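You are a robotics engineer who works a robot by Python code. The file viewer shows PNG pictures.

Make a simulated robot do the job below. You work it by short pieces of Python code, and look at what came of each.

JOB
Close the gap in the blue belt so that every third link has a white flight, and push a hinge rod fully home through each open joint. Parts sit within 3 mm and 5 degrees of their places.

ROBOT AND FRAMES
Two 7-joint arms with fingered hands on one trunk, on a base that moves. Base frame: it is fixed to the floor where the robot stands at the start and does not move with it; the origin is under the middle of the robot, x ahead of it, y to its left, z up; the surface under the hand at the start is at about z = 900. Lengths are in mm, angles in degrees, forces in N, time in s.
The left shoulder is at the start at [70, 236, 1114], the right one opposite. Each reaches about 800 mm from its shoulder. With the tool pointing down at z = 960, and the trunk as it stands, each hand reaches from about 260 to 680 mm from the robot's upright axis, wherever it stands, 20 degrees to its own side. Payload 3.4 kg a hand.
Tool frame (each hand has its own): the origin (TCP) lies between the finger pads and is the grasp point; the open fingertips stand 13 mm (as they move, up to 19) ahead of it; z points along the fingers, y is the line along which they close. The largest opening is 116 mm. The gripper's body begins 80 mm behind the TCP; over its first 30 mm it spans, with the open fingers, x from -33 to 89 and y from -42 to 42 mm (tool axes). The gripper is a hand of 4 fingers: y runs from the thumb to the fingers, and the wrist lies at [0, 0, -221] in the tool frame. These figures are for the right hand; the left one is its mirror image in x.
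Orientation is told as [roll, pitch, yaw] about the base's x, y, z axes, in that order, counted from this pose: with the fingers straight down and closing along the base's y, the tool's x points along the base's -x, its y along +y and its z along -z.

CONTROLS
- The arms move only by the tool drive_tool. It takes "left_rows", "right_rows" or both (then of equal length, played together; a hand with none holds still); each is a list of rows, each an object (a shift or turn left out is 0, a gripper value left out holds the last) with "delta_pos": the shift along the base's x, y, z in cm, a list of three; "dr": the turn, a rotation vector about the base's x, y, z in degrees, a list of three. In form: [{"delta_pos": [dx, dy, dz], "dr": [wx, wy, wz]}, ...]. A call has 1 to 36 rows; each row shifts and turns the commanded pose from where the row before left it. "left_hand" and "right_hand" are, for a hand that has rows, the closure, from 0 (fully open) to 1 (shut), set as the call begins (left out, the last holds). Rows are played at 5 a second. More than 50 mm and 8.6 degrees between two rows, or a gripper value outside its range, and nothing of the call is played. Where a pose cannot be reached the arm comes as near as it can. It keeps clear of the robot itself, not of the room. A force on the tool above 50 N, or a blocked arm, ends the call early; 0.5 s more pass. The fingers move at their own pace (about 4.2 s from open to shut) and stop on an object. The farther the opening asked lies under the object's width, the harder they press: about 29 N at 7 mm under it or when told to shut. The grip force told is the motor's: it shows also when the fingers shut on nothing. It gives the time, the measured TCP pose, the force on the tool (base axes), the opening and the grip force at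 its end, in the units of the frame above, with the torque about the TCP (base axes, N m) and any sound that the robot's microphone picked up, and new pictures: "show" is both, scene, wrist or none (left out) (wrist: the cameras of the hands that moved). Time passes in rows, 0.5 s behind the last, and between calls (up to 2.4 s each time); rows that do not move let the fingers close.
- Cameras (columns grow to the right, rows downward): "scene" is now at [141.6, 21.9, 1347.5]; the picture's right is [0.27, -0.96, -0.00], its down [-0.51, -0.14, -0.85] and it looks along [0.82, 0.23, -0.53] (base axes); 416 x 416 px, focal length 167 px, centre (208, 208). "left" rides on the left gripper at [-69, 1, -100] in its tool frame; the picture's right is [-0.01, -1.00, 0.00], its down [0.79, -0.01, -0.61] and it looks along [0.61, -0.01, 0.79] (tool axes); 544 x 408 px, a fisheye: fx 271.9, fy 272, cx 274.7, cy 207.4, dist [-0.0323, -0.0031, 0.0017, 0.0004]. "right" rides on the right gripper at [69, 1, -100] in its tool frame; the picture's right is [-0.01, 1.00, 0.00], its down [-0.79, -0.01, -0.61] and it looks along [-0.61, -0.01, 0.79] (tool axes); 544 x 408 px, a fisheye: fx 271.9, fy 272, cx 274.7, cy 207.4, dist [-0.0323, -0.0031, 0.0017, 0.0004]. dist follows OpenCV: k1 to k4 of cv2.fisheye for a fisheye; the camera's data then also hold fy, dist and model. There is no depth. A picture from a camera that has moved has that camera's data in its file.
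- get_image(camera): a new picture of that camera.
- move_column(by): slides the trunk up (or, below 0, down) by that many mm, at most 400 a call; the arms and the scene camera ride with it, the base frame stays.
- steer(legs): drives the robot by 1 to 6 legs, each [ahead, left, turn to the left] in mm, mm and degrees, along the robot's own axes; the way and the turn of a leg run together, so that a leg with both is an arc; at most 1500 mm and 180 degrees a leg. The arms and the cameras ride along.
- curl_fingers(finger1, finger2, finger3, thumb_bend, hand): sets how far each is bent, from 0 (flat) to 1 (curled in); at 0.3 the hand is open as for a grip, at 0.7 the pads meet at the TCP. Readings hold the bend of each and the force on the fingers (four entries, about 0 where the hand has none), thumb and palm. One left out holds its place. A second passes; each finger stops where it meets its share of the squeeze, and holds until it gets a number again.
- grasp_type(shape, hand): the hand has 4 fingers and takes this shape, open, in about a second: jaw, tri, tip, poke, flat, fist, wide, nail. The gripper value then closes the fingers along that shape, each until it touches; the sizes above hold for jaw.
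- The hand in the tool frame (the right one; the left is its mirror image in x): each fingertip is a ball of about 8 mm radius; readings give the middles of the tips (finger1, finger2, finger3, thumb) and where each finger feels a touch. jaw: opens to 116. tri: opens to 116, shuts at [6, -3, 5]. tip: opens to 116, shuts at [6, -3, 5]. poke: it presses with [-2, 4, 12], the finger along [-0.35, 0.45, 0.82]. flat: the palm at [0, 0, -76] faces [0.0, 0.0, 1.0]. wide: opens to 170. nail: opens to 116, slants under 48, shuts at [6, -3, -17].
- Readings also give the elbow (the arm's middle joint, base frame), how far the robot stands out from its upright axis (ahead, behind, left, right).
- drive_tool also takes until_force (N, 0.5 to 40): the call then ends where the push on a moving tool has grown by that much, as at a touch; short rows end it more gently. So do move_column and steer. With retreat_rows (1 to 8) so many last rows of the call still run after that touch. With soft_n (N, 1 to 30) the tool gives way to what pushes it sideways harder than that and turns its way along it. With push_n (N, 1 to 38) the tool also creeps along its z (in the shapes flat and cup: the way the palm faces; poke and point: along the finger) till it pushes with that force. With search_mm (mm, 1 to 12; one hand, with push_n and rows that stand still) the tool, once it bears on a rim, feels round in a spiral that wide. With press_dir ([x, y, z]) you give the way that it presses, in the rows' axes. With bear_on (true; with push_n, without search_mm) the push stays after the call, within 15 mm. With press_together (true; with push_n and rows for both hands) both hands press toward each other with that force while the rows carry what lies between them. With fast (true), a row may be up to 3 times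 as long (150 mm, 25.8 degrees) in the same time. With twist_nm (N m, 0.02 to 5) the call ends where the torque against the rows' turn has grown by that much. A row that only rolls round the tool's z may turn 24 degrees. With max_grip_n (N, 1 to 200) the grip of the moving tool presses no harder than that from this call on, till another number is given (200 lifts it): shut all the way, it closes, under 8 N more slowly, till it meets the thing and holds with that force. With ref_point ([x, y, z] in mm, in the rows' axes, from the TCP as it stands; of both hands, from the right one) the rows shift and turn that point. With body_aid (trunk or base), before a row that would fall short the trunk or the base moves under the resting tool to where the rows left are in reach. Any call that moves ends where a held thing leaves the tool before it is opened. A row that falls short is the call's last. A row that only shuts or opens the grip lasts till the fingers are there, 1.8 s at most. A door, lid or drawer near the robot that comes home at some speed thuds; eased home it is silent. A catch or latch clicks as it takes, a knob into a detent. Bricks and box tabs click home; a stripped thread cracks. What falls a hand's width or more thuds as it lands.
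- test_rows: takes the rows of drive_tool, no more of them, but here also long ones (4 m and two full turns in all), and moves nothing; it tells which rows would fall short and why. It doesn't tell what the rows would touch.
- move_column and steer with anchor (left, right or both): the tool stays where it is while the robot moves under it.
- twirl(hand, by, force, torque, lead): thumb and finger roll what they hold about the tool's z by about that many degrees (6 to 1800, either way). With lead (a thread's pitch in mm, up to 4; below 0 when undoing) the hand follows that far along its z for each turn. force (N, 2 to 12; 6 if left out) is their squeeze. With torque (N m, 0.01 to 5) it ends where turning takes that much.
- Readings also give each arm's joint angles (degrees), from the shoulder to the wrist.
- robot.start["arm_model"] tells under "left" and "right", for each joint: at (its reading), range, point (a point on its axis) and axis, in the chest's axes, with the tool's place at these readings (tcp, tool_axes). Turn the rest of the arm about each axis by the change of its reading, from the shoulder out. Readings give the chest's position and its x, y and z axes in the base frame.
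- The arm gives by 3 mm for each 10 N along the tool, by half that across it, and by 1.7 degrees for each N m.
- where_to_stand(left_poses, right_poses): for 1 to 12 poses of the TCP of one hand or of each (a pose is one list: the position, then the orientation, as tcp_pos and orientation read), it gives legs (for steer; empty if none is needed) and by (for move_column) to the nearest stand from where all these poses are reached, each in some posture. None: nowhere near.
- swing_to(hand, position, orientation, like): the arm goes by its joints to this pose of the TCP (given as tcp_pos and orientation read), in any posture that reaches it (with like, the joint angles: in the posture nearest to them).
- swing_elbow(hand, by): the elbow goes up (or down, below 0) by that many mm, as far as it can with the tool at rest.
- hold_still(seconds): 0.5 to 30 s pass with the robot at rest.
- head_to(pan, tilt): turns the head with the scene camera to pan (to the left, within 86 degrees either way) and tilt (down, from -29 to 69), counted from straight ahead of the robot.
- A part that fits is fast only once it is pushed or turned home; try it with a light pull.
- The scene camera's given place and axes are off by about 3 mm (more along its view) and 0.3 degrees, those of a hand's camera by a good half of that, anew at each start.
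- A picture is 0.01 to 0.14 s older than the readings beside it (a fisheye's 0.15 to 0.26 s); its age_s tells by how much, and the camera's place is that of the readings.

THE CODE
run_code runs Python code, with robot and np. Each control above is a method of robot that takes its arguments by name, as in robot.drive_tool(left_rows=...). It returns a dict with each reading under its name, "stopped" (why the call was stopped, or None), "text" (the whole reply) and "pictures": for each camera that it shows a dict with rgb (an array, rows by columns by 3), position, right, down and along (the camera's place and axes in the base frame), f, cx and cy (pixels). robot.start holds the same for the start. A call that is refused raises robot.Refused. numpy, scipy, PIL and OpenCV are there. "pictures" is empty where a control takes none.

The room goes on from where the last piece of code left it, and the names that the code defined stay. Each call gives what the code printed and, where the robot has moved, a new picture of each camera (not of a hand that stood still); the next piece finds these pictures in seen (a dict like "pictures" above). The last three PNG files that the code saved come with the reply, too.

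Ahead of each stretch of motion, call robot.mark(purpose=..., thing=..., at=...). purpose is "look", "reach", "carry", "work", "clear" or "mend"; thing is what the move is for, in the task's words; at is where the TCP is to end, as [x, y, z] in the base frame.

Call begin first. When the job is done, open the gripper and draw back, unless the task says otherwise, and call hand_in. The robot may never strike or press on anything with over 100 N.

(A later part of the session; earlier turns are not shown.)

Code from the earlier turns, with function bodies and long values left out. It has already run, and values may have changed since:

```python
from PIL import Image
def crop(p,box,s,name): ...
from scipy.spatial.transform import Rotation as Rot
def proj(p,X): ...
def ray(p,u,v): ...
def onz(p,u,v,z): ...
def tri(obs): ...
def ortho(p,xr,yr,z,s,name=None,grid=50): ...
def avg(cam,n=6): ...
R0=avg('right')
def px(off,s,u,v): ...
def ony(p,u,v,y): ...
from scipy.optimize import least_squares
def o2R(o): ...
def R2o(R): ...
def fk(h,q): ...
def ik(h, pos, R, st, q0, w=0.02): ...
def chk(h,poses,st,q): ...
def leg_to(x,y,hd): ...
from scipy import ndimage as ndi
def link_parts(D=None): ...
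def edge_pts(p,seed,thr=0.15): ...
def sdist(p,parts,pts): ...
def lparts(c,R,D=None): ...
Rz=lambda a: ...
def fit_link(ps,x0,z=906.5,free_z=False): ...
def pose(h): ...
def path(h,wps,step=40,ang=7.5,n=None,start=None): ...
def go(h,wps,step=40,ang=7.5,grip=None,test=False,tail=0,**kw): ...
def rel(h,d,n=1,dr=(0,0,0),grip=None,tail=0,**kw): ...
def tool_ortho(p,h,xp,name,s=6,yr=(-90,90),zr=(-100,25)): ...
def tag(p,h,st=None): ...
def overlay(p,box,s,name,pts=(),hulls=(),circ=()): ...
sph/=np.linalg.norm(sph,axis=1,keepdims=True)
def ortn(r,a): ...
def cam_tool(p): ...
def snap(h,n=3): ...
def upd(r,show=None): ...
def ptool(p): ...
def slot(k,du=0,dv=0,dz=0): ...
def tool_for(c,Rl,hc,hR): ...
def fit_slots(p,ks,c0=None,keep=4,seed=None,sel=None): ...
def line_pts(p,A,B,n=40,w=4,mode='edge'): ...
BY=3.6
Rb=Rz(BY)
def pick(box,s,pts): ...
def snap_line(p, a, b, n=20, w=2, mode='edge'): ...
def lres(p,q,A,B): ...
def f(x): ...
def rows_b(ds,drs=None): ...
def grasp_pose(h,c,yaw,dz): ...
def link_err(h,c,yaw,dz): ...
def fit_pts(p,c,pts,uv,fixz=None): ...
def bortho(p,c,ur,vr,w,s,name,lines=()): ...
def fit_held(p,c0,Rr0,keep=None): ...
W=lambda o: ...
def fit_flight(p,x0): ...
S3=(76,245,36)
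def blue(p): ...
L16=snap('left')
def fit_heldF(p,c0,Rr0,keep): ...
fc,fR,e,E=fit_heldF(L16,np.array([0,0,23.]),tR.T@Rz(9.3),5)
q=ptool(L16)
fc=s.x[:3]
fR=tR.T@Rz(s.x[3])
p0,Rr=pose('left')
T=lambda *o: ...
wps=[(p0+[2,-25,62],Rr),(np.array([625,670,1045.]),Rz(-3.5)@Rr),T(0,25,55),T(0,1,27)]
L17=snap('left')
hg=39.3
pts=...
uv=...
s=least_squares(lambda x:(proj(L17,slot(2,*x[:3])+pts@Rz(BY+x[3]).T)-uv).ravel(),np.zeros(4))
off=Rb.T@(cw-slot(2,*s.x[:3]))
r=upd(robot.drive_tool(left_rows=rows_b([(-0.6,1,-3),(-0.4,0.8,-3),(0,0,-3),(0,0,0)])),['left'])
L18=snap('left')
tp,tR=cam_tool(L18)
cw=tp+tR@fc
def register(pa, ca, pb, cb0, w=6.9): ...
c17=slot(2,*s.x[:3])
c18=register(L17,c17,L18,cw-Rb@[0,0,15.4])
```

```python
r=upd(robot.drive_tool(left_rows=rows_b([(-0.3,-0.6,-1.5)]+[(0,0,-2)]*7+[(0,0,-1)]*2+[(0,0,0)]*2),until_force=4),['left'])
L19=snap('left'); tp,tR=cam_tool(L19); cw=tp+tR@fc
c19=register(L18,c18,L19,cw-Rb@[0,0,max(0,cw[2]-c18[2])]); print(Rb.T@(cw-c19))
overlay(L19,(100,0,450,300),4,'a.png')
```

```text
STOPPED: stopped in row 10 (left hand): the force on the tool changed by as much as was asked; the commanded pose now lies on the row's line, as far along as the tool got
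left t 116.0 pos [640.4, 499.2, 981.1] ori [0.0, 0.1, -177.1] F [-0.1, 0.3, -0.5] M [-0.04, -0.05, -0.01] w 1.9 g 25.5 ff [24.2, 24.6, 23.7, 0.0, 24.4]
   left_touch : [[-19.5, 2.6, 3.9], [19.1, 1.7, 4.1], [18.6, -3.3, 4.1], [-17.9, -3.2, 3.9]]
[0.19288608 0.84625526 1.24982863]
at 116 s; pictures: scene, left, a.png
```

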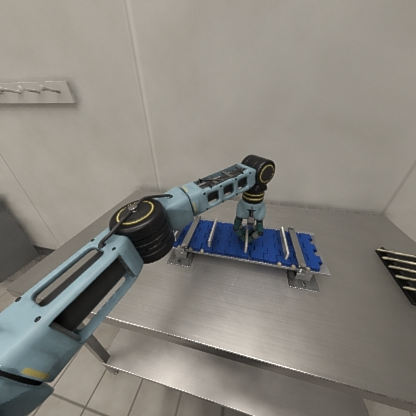

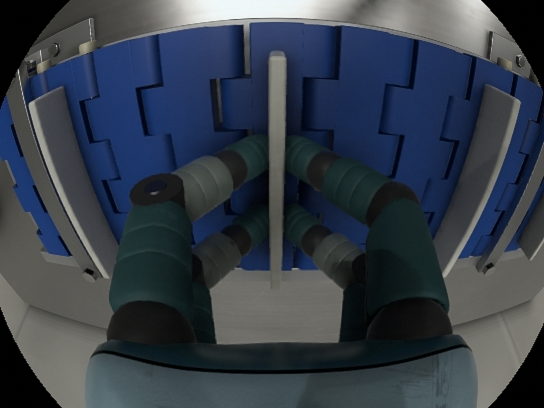

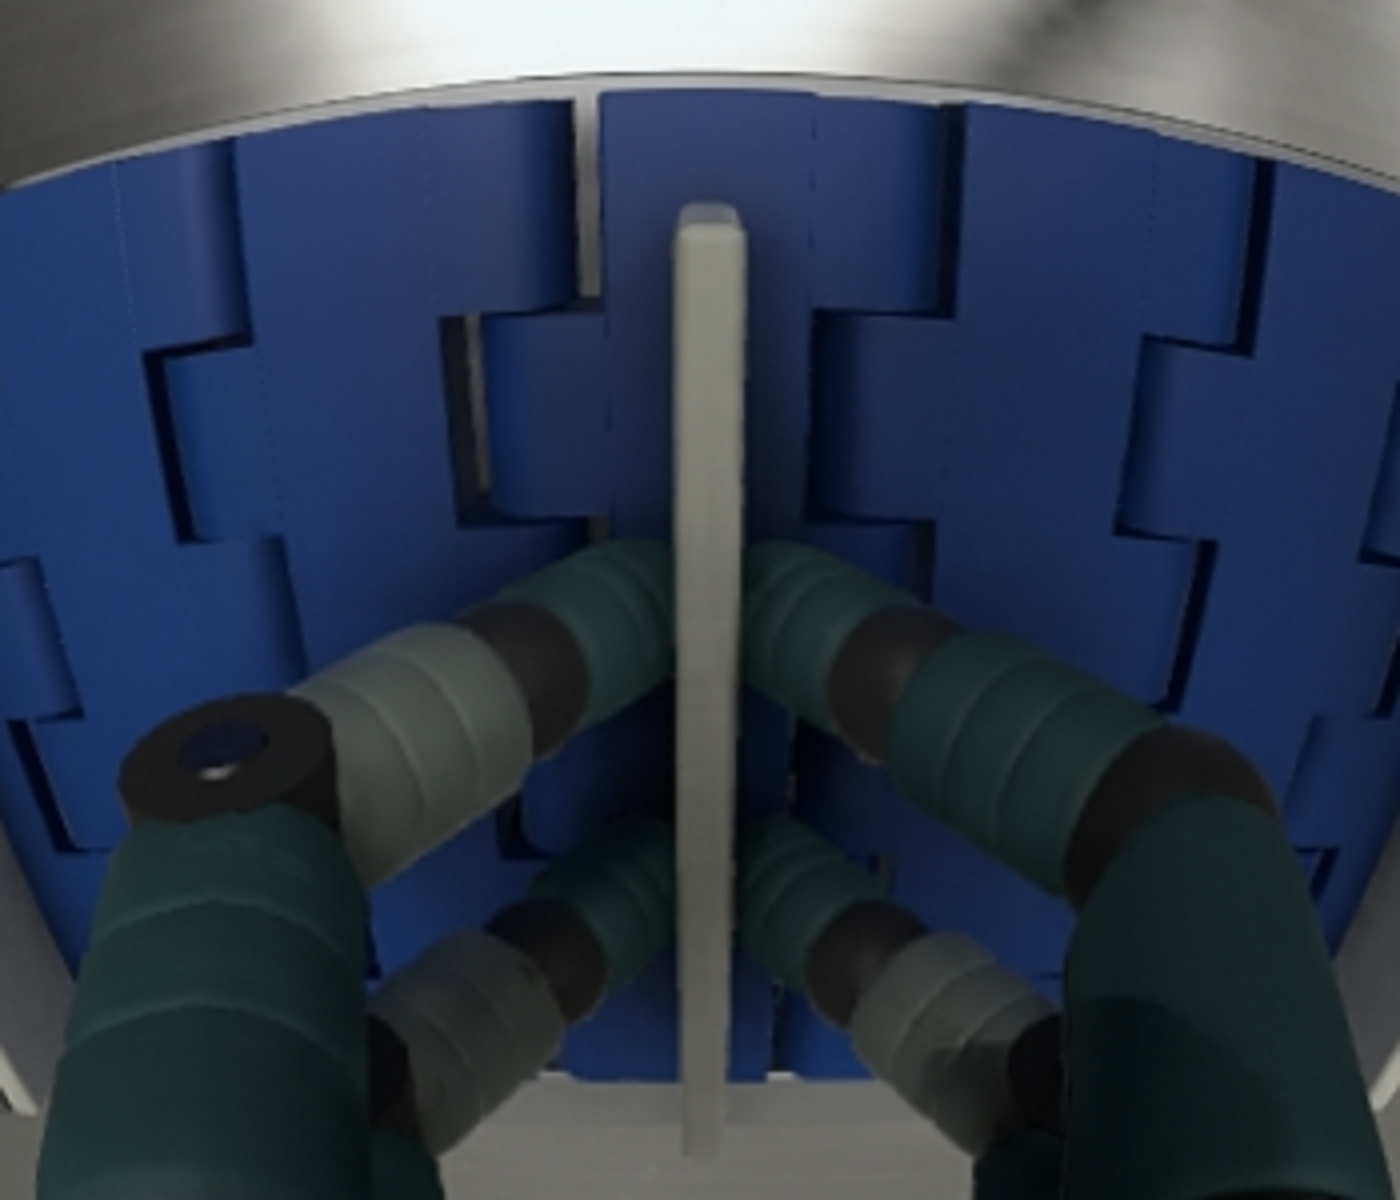

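```python
r=upd(robot.drive_tool(left_rows=rows_b([(0,-0.7,-0.4)])),['left'])
robot.mark(purpose='clear',thing='link with the white flight',at=[503,776,1040])
r=rel('left',[0,0,0],n=6,grip=0.82)
p0,Rr=pose('left')
r=go('left',[(p0+[0,0,25],Rr),(p0+[-4,4,62],Rr)],step=20,tail=1)
L20=snap('left'); overlay(L20,(60,0,490,260),3.5,'a.png')
r=go('left',[([590,650,1048],o2R([0,4,180])),([503,776,1030],o2R([0,8,175]))])
```

```text
left t 116.4 pos [640.5, 498.9, 981.1] ori [0.0, 0.1, -177.1] F [-3.0, 0.5, 0.6] M [-0.02, -0.03, 0.03] w 1.9 g 25.6 ff [24.6, 23.9, 24.4, 0.1, 24.1]
   left_touch : [[-19.2, 3.7, 3.7], [18.9, 3.4, 4.1], [18.7, -2.7, 4.1], [-18.4, -3.4, 4.0]]
left t 118.6 pos [639.2, 500.4, 981.3] ori [0.0, 0.0, -177.1] F [-0.6, 0.2, 0.2] M [0.02, -0.03, 0.01] w 22.5 g 0.1 ff [0.1, 0.1, 0.0, 0.0, 0.0]
   left_mean force : [-0.63, -0.03, 0.25]
   right_mean force : [-0.11, 0.07, 0.14]
left t 119.9 pos [634.2, 502.3, 1041.4] ori [0.0, 0.1, -177.1] F [0.1, 0.4, 0.0] M [0.02, -0.02, -0.01] w 22.5 g 0.0 ff [0.0, 0.1, 0.0, 0.0, 0.0]
left t 122.1 pos [503.6, 777.7, 1030.5] ori [-0.1, 7.9, 174.6] F [0.1, -0.6, -1.0] M [-0.02, 0.01, 0.03] w 22.5 g 0.1 ff [0.0, 0.0, 0.0, 0.0, 0.0]
at 122 s; pictures: scene, left, a.png
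```

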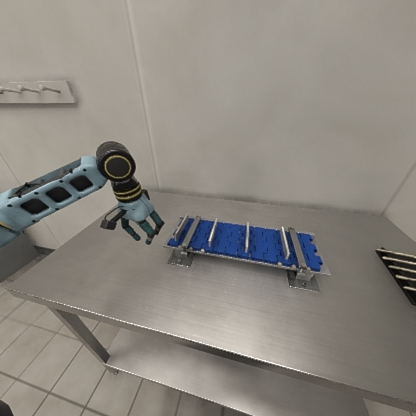

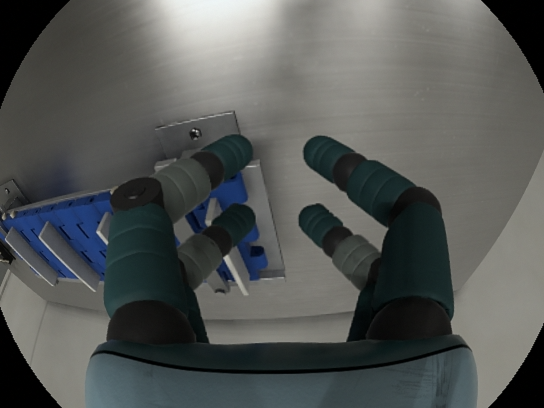

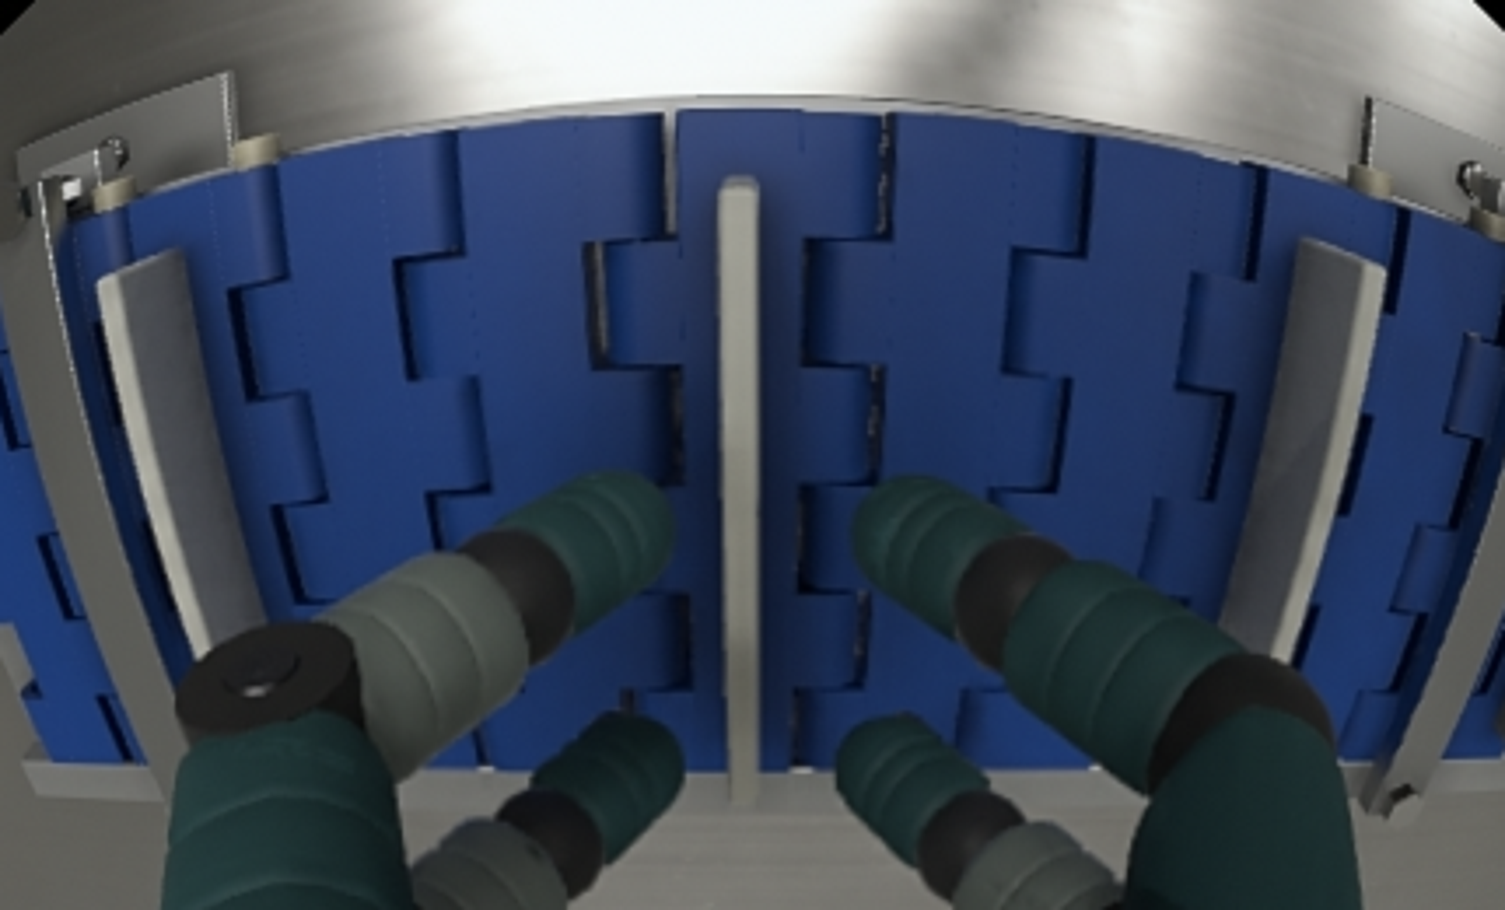

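```python
robot.mark(purpose='reach',thing='first hinge rod',at=[606,-19,928])
upd(robot.move_column(by=60))
upd(robot.grasp_type(shape='jaw',hand='right'))
r=upd(robot.steer(legs=[leg_to(*S3)]),['left','right']); print(r['robot x, y, heading'],r['chest position'],r['right_joint angles'])
R20=snap('right',5)
ortho(R20,(560,800),(-110,110),928,5,'a.png',grid=20)
overlay(R20,(60,0,380,280),4.5,'b.png')
```

```text
left t 126.6 pos [258.2, 758.5, 1088.4] ori [0.0, 7.9, -149.4] F [-0.4, -0.7, 0.2] M [0.02, 0.03, 0.03] w 22.5 g 0.1 ff [0.1, 0.0, 0.0, 0.0, 0.0]
right t 126.6 pos [613.4, -1.0, 1051.7] ori [-0.2, -0.4, 89.5] F [0.8, -0.5, -0.3] M [-0.01, -0.01, 0.01] w 115.3 g 0.0 ff [0.1, 0.0, 0.1, 0.0, 0.0]
[68.4, 255.8, 36.9] [75.7, 255.4, 1175.5] [115.3, 112.2, -89.9, 112.2, 90.2, -115.0, -142.5]
at 127 s; pictures: scene, right, left, a.png, b.png
```

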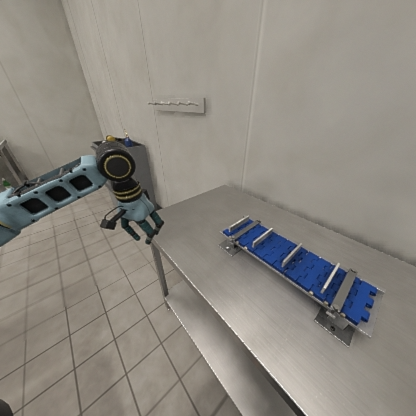

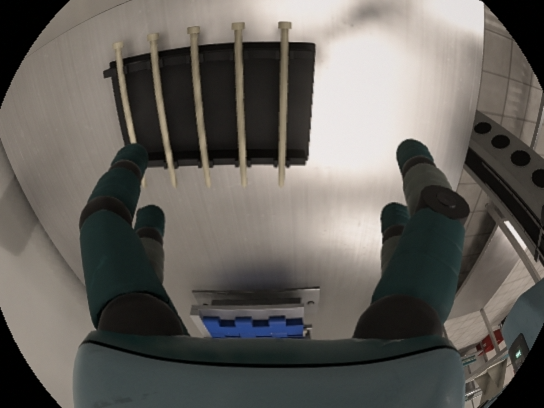

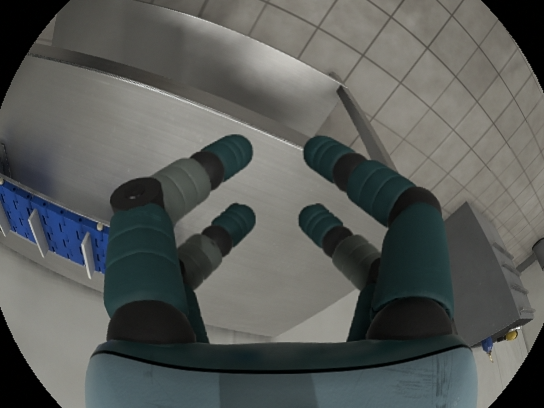

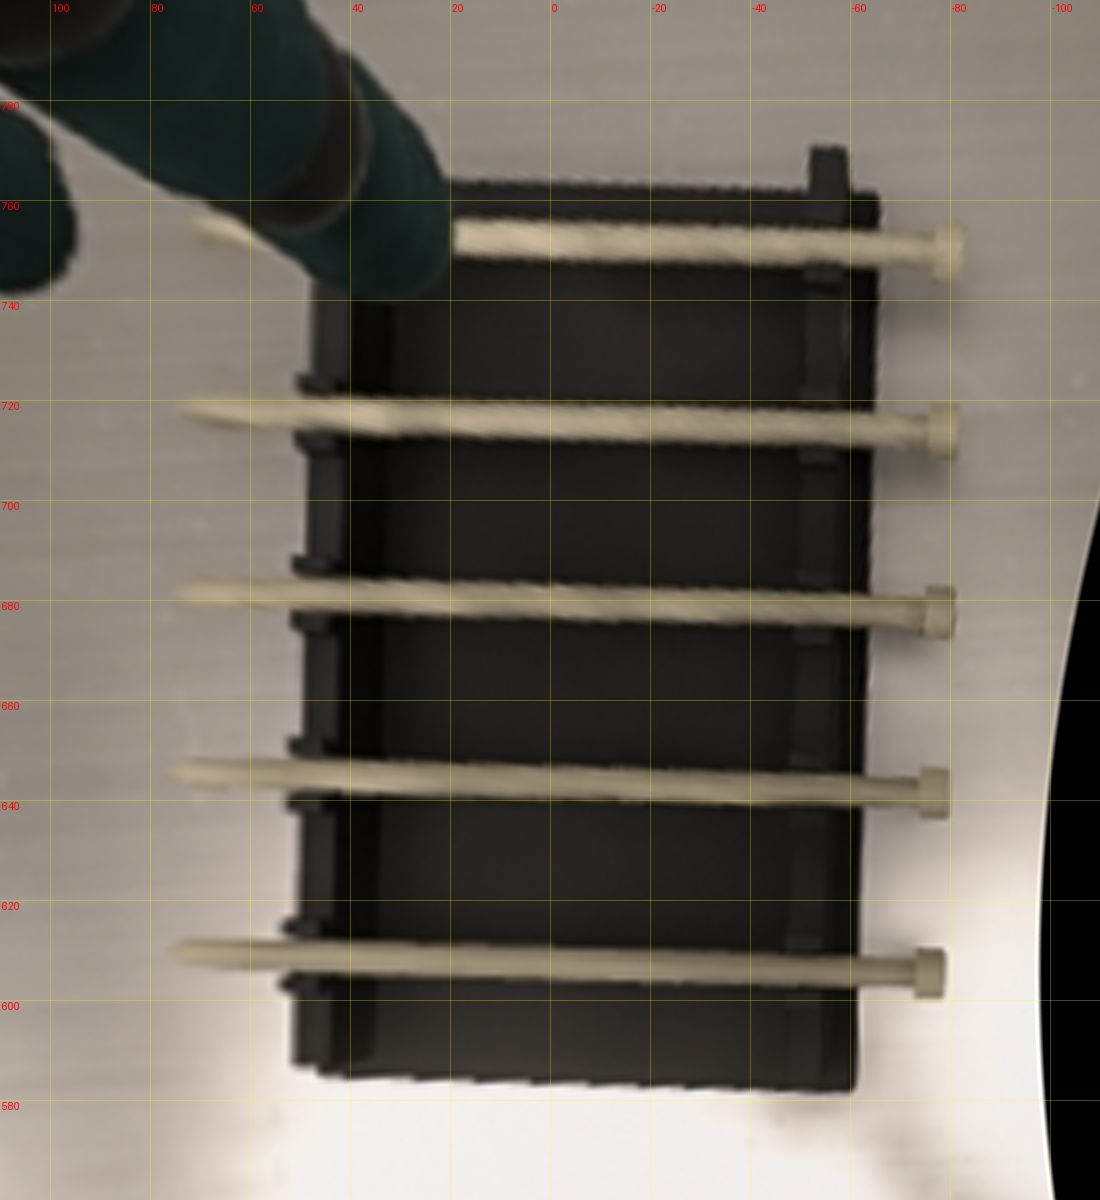

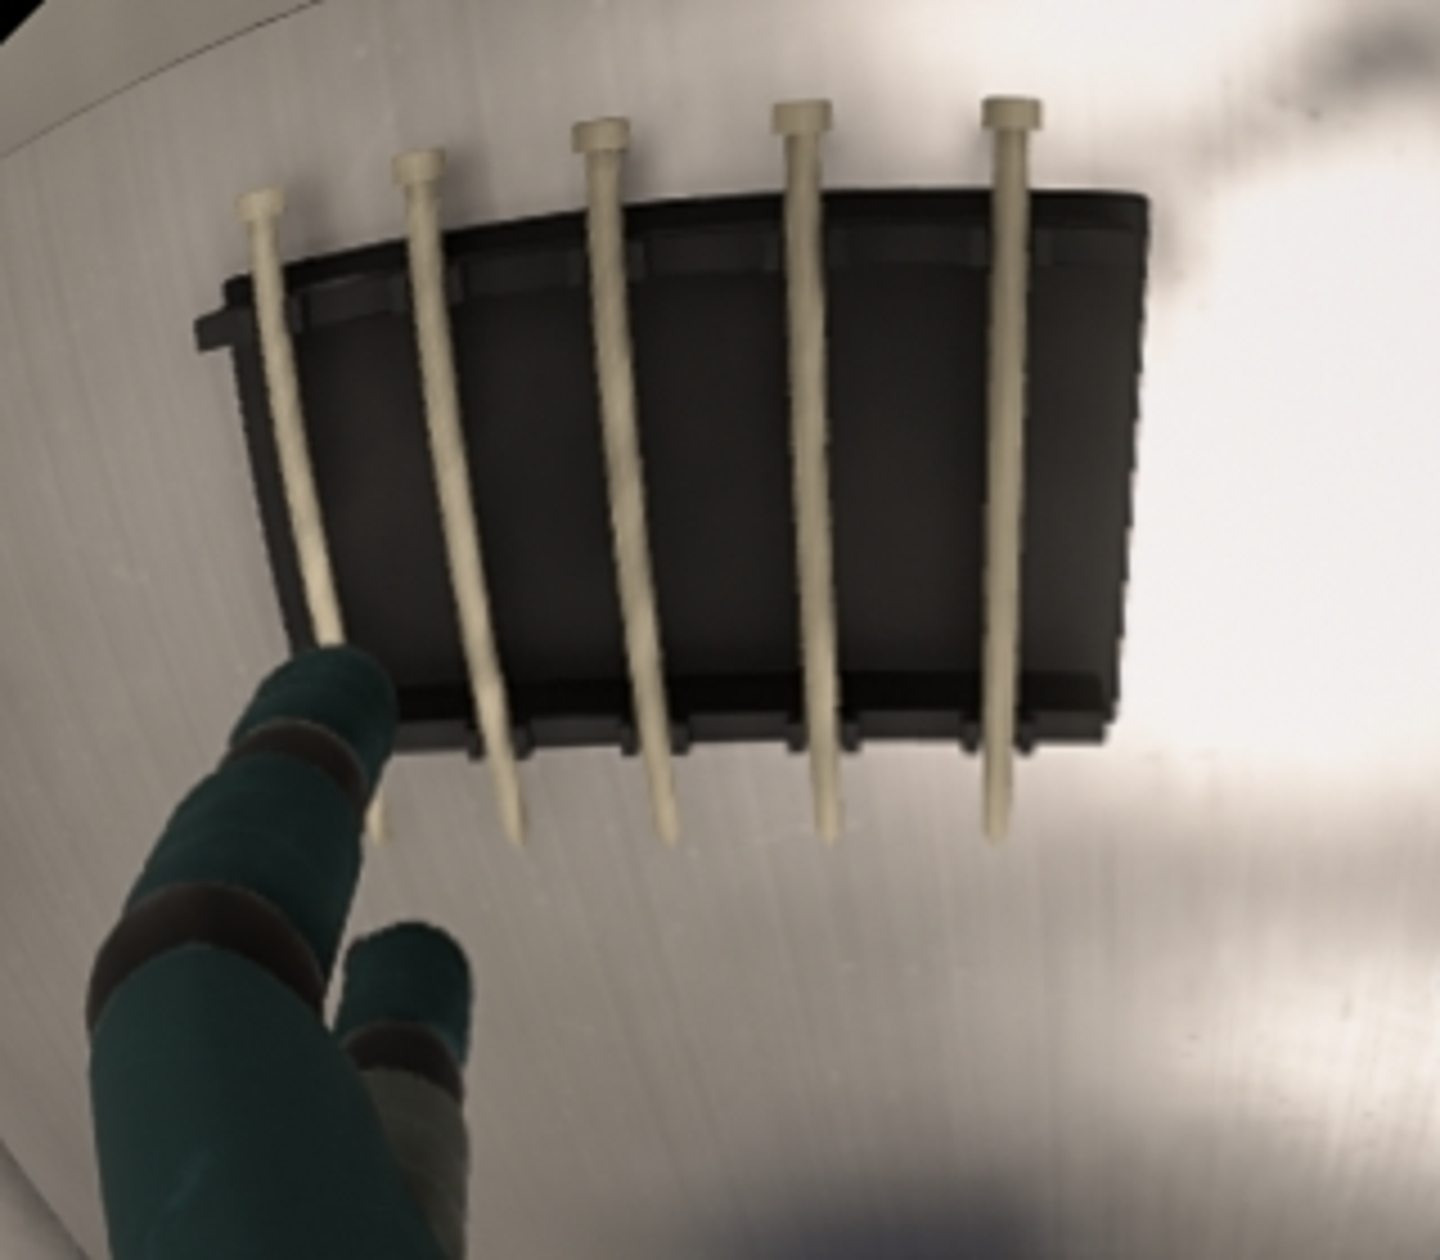

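```python
for n,a,b in [('r1tip',(997,843),(890,318)),('r1head',(1013,98),(102,287)),('r4tip',(517,846),(806,757)),('r4head',(417,150),(98,742))]:
    X,e=tri([(R20,*px((60,0),4.5,*a)),(R0,*px((260,120),9,*b))]); print(n,X.round(1),e)
RY=88.5; ROD0=np.array([605.5,-79,926.5]); Rk=Rz(RY); Rrod=o2R([0,0,RY]); GRIP=60.
rodp=lambda i,s=0,dz=0: ROD0+Rk@[s,-36*i,dz]
rows=path('right',[(rodp(0,GRIP,32),Rrod)],n=16)+[{}]
r=upd(robot.drive_tool(right_rows=rows,right_hand=0.85),['right']); print(r['right_fingertips'],r['right_joint angles'])
R21=snap('right',5)
ortho(R21,(560,800),(-110,110),926.5,5,'a.png',grid=20)
```

```text
r1tip [608.8  76.1 926.2] [array([ 0.5, -0.9]), array([0.4, 0.4])]
r1head [605.  -80.2 923.1] [array([-0. , -1.2]), array([ 0.6, -0. ])]
r4tip [719.2  74.5 924.8] [array([ 0.8, -1. ]), array([0.3, 0.6])]
r4head [719.9 -83.5 914.6] [array([-0.1, -0.7]), array([ 0.3, -0. ])]
right t 130.4 pos [607.0, -21.2, 959.1] ori [0.2, -0.4, 88.4] F [-0.2, 0.6, 0.4] M [-0.02, -0.03, 0.0] w 18.9 g 0.0 ff [0.0, 0.1, 0.0, 0.1, 0.1]
[[19.2, 16.1, 3.2], [-18.1, 16.6, 4.0], [-19.0, -16.8, 3.9], [17.3, -16.7, 3.8]] [97.9, 119.8, -94.2, 115.1, 87.9, -93.9, -146.2]
at 130 s; pictures: scene, right, a.png
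```

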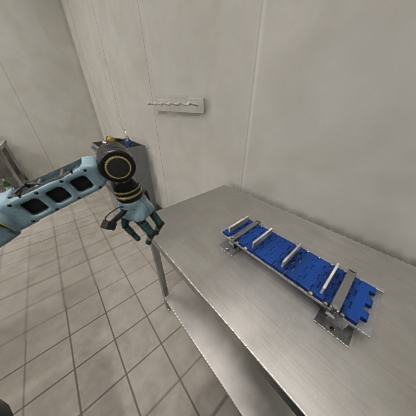

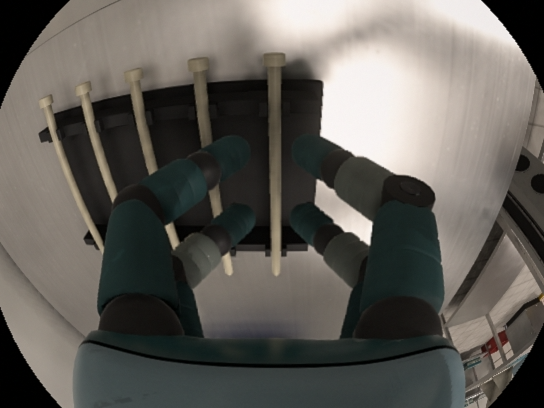

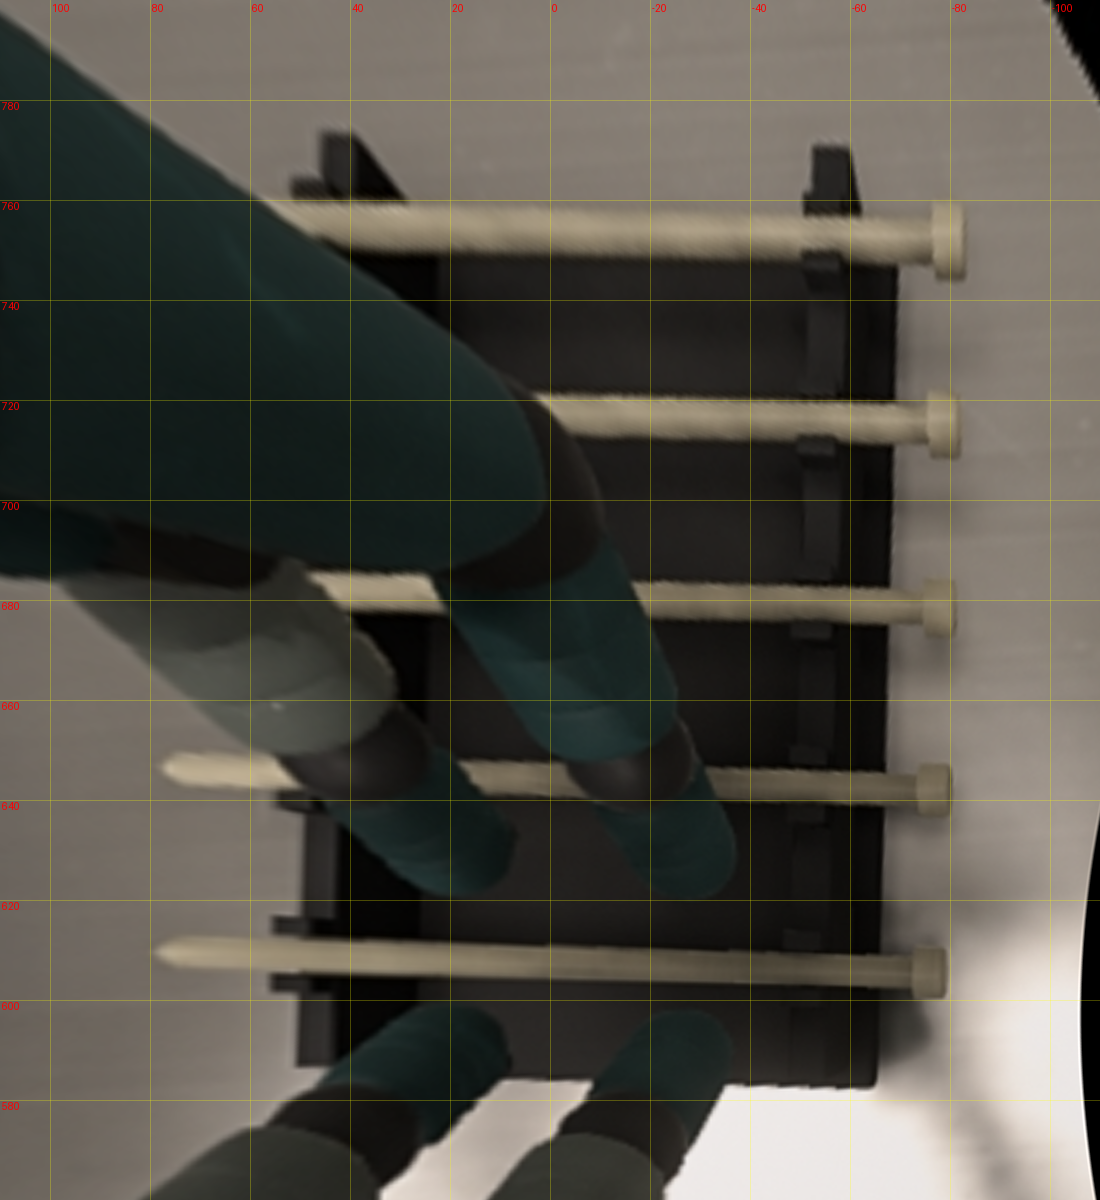

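```python
def samp(p,X,img=None):
    img=p['rgb'].astype(float).mean(2) if img is None else img
    uv=proj(p,X); return ndi.map_coordinates(img,[uv[...,1],uv[...,0]],order=1)
def yel(p):
    f=p['rgb'].astype(float); return (f[...,0]*0.3+f[...,1]*0.7-f[...,2])/(f[...,1]+f[...,2]+20)
def centre(v,pr):
    lo=np.r_[pr[:8],pr[-8:]].mean(); hi=np.percentile(pr,85); m=np.where(pr>lo+0.4*(hi-lo))[0]; return (v[m[0]]+v[m[-1]])/2
def rod_meas(p,i):
    o=rodp(i); v=np.arange(-7.5,7.51,0.1); ss=np.array([36,42,48,62,72,82,108,114]); 
    cs=[centre(v,np.mean([samp(p,o+np.stack([v*0+s+k,v,v*0],1)@Rk.T) for k in(-1.5,0,1.5)],0)) for s in ss]
    k=least_squares(lambda k:k[0]+k[1]*ss-cs,[0,0],loss='cauchy',f_scale=0.2).x
    s=np.arange(-12,175,0.1); X=o+np.stack([s,k[0]+k[1]*s,s*0],1)@Rk.T; g=ndi.gaussian_filter1d(samp(p,X),3); y=ndi.gaussian_filter1d(samp(p,X,yel(p)),3)
    dg=np.gradient(g); dy=np.gradient(y)
    s0=s[np.argmax(np.where(s<6,dy,-9))]; s0=s[np.argmax(np.where(abs(s-s0)<1.2,abs(dg),0))]
    s1=s[np.argmin(np.where(s>146,dy,9))]; s1g=s[np.argmin(np.where(s>146,dg,9))]
    H=o+Rk@[s0,k[0]+k[1]*s0,0]; Tp=o+Rk@[s1g,k[0]+k[1]*s1g,0]
    sc=RL/(s1g-s0); C=p['position']; sp=None
    if i<4:
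        j=min(2,4-i); c2=centre(v,np.mean([samp(p,o+np.stack([v*0+37+q,v-36*j+k[0],v*0],1)@Rk.T) for q in(-1.5,0,1.5)],0)); sp=36*j/(36*j-c2+k[1]*37)
    print('rod s0,s1',round(s0,1),round(s1,1),round(s1g,1),'scale',round(sc,4),'by spacing',sp and round(sp,4),'yaw',round(RY+np.degrees(k[1]),2))
    return C+(H-C)*sc,C+(Tp-C)*sc
RL=155.5
H,Tp=rod_meas(R21,0); tp,tR=cam_tool(R21); a=(Tp-H)/np.linalg.norm(Tp-H)
d=H+GRIP*a+[0,0,4.0]-tp; print(H,Tp,d,R2o(tR))
overlay(R21,(170,40,380,290),5,'a.png',pts=proj(R21,[H,Tp]),hulls=[(t+8*sph)@tR.T+tp for t in R21['tips']])
```

```text
rod s0,s1 -0.5 156.3 157.7 scale 0.9829 by spacing 0.982 yaw 88.45
[605.39860943 -79.67878124 928.7426043 ] [609.59726878  75.76457723 928.7426043 ] [ -1.66927836   0.80491036 -26.0318632 ] [-4.66326300e-02 -3.90686586e-01  8.84311318e+01]
at 130 s; pictures: a.png
```

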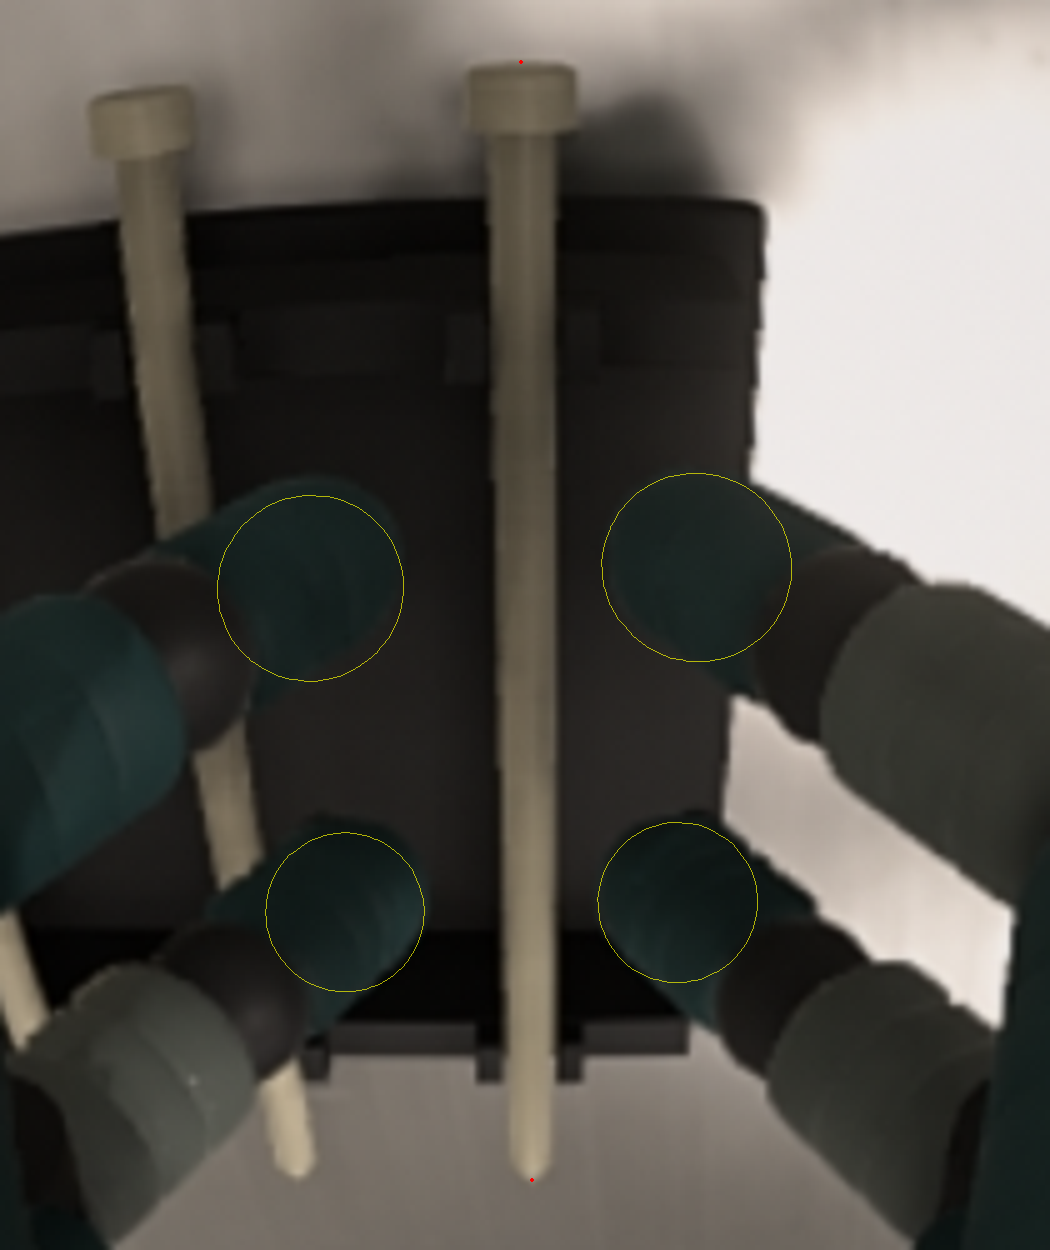

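```python
GRIP=63.; ROD0=np.array([605.4,-79.6,928.5])
d=H+GRIP*a+[0,0,4.0]-tp; dr=np.degrees(Rot.from_matrix(o2R([0,0,88.45])@tR.T).as_rotvec())
rows=[dict(delta_pos=[d[0]/20,d[1]/20,d[2]/60],dr=(dr/2).tolist())]*2+[dict(delta_pos=[0,0,d[2]/60])]*4+[{}]
r=upd(robot.drive_tool(right_rows=rows,until_force=6),['right'])
R22=snap('right',4); H,Tp=rod_meas(R22,0); tp,tR=cam_tool(R22); print(tR.T@(H-tp),tR.T@(Tp-tp),R2o(tR))
overlay(R22,(170,40,380,330),4,'a.png',pts=proj(R22,[H,Tp]))
```

```text
right t 132.3 pos [606.4, -16.0, 931.7] ori [0.0, 0.4, 88.4] F [-0.4, 0.9, 0.0] M [0.0, 0.01, 0.0] w 18.9 g 0.1 ff [0.0, 0.0, 0.0, 0.0, 0.0]
rod s0,s1 -1.1 154.7 157.0 scale 0.9836 by spacing 0.9867 yaw 88.54
[6.38725770e+01 1.05010752e-02 4.13743972e+00] [-91.6234348    0.40928914   3.09274122] [-0.12273749  0.38461973 88.38927463]
at 132 s; pictures: scene, right, a.png
```

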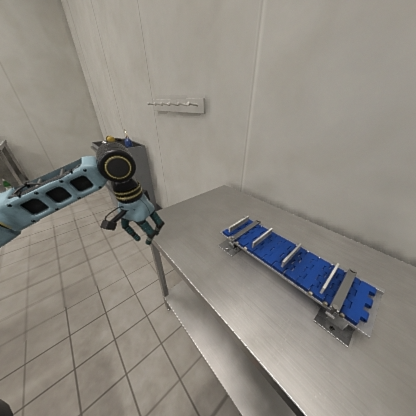

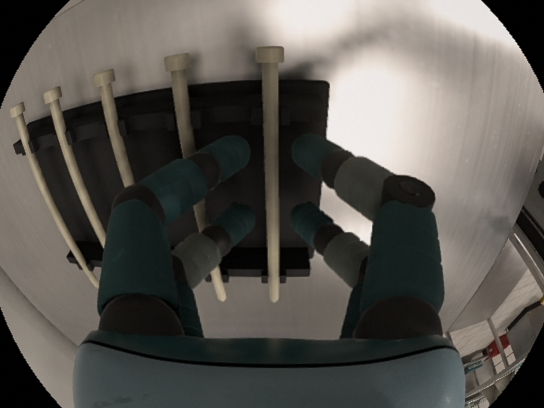

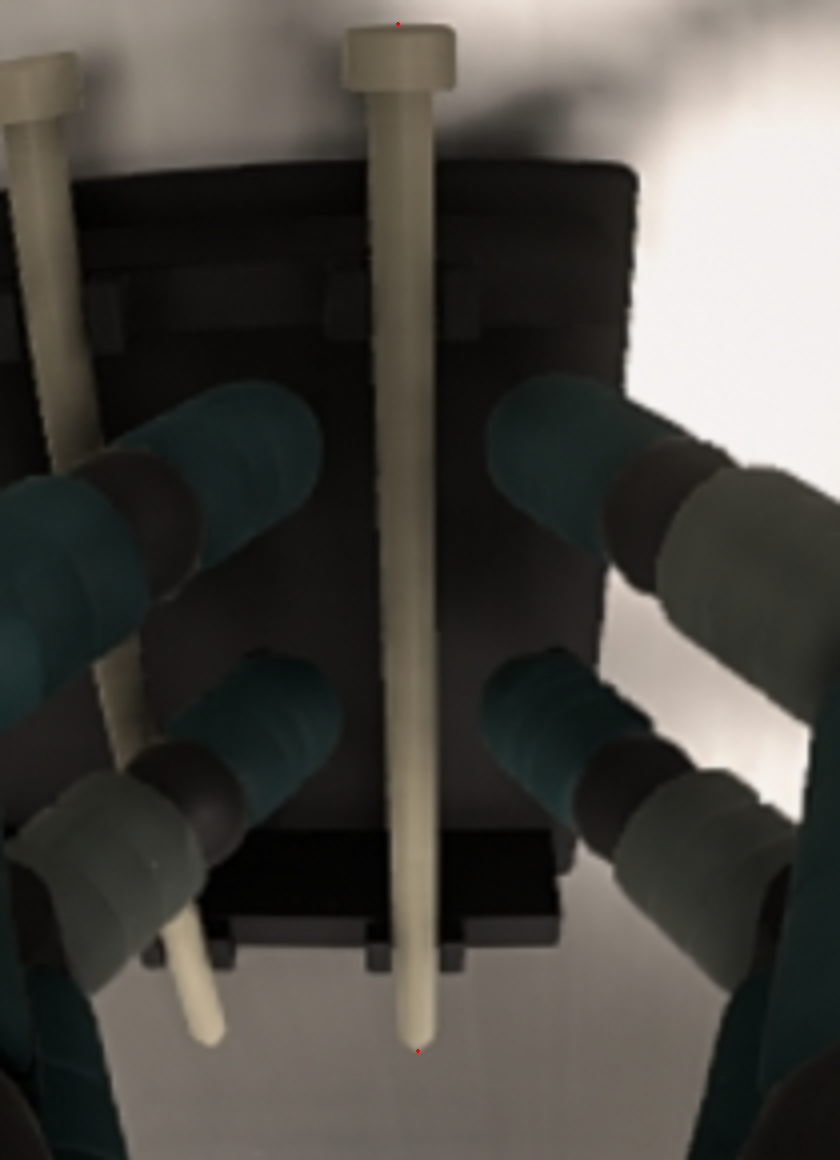

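```python
r=rel('right',[0,0,0],n=7,grip=1.0,max_grip_n=20); print(r['right_fingertips'])
R23=snap('right',3)
robot.mark(purpose='carry',thing='first hinge rod',at=[470,429,960])
r=rel('right',[0,0,30],n=3,tail=1); print(r['right_fingertips'])
R24=snap('right',4)
I=[Image.fromarray(p['rgb']).crop((215,35,330,325)).resize((460,1160),Image.BICUBIC) for p in (R22,R23,R24)]
Image.fromarray(np.hstack([np.array(i) for i in I])).save('a.png')
```

```text
STOPPED: stopped in row 3 (right hand): the held thing left the tool; the commanded pose is now the measured one
right t 134.0 pos [606.4, -16.1, 931.7] ori [0.0, 0.4, 88.4] F [-1.1, 0.2, 0.4] M [0.0, 0.02, 0.02] w 0.9 g 0.1 ff [0.1, 0.1, 0.0, 0.1, 0.0]
   left_mean force : [0.14, -0.12, 0.27]
   right_mean force : [-0.03, 0.02, 0.04]
[[18.0, 5.3, 3.9], [-18.4, 5.0, 2.1], [-18.4, -4.9, 2.5], [18.0, -5.4, 2.5]]
right t 136.3 pos [604.6, -18.0, 962.7] ori [0.0, 0.4, 88.4] F [0.8, 0.3, -0.4] M [-0.01, -0.01, -0.01] w 0.8 g 19.6 ff [0.0, 0.0, 0.1, 0.0, 0.0]
[[18.0, 5.3, 3.9], [-18.9, 3.6, 3.6], [-19.7, -1.9, 0.9], [18.9, -4.3, 2.3]]
at 138 s; pictures: scene, right, a.png
```

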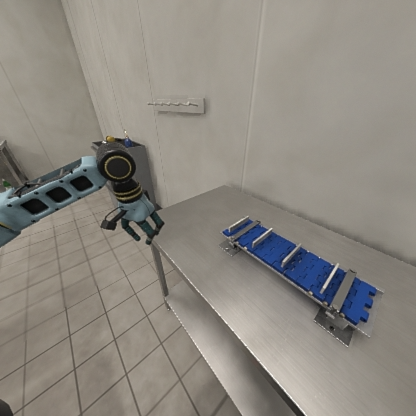

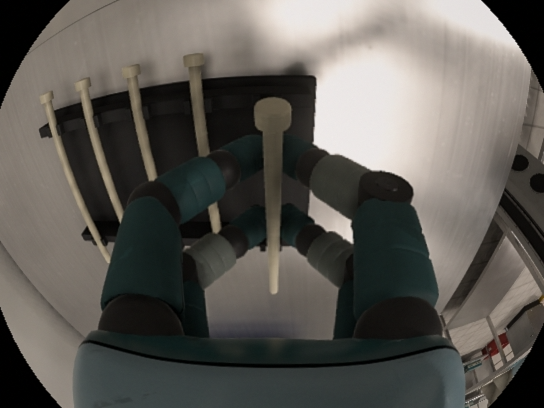

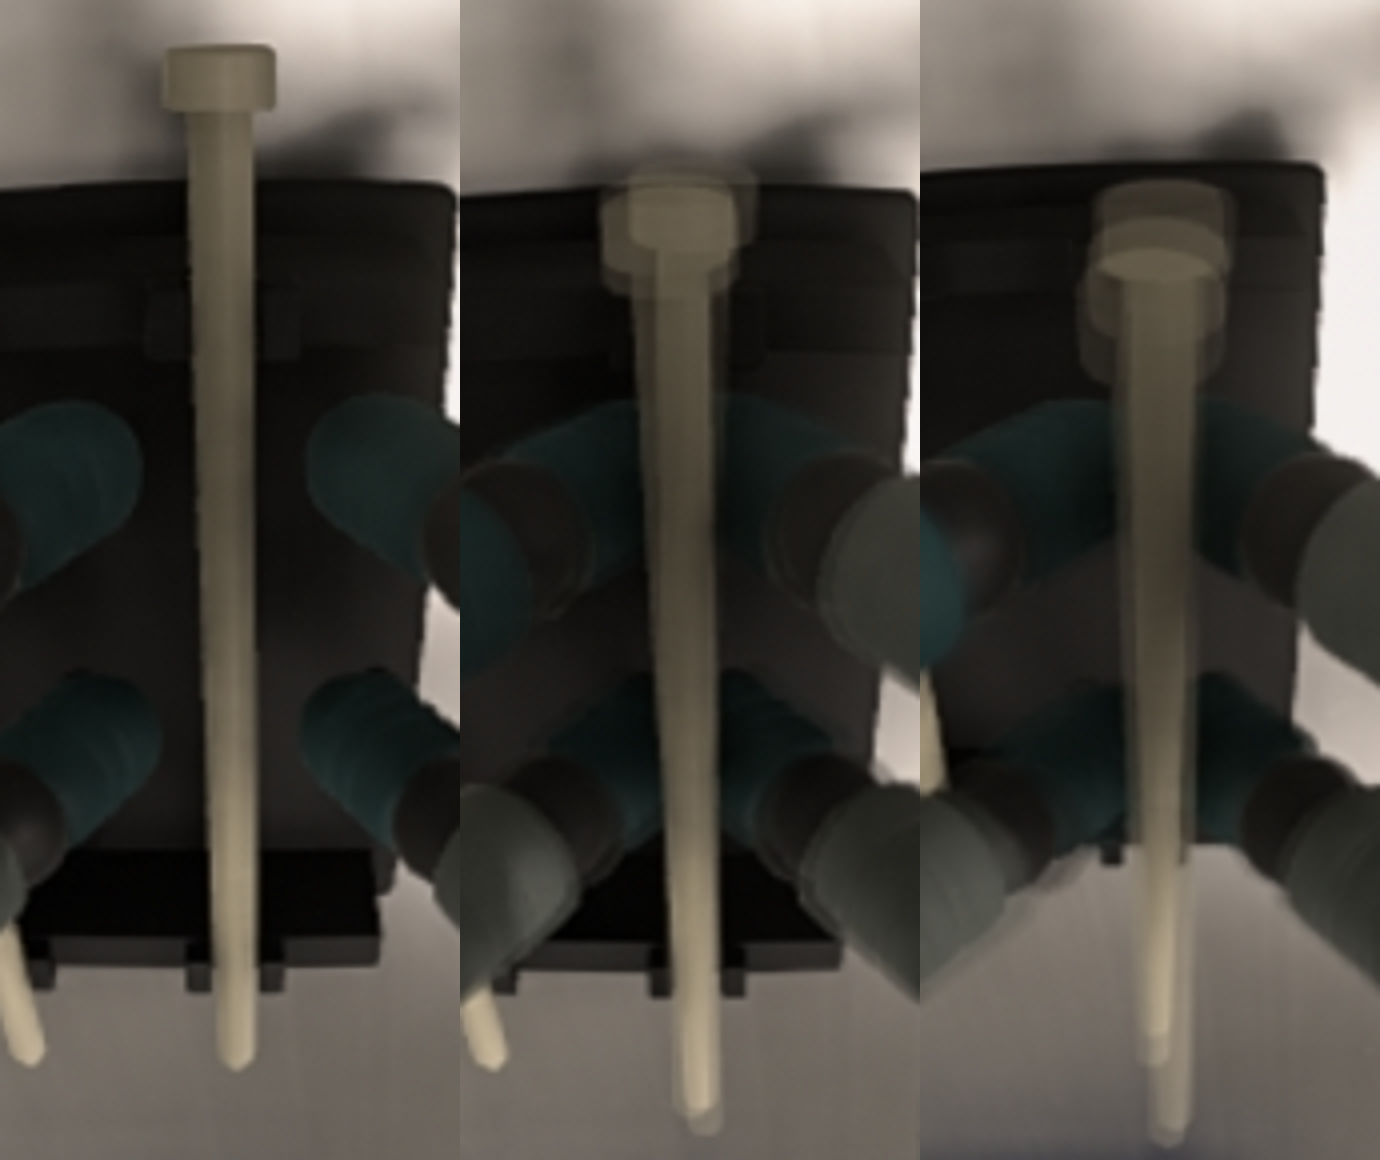

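```python
R25=tag(seen['right'],'right')
overlay(R25,(190,50,360,320),4.5,'a.png')
```

```text
at 138 s; pictures: a.png
```

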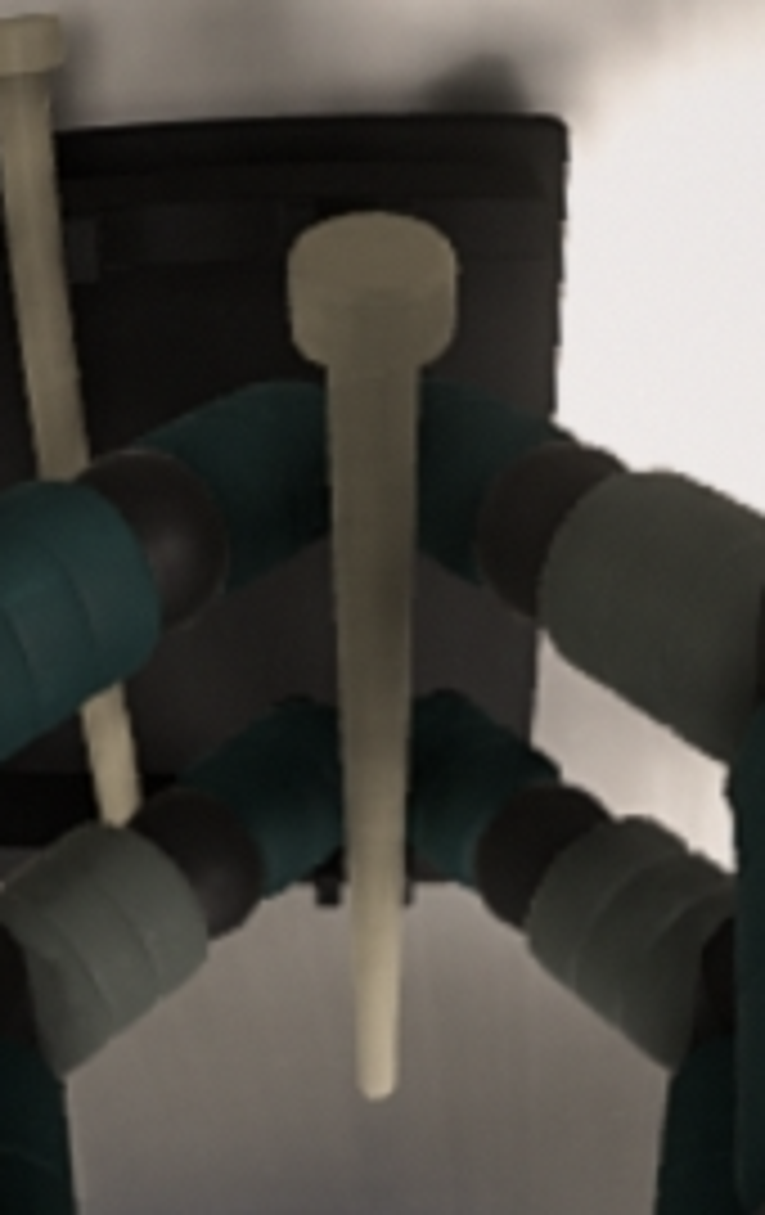

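```python
robot.mark(purpose='mend',thing='first hinge rod',at=[606,-16,928])
r=rel('right',[0,0,-34],n=4,tail=1)
R26=snap('right',1); overlay(R26,(190,30,360,330),4,'a.png')
```

```text
right t 139.2 pos [606.4, -17.7, 927.9] ori [0.0, 0.4, 88.4] F [0.7, -1.0, -0.7] M [0.01, -0.03, 0.01] w 2.6 g 0.0 ff [0.1, 0.0, 0.0, 0.0, 0.0]
at 139 s; pictures: scene, right, a.png
```

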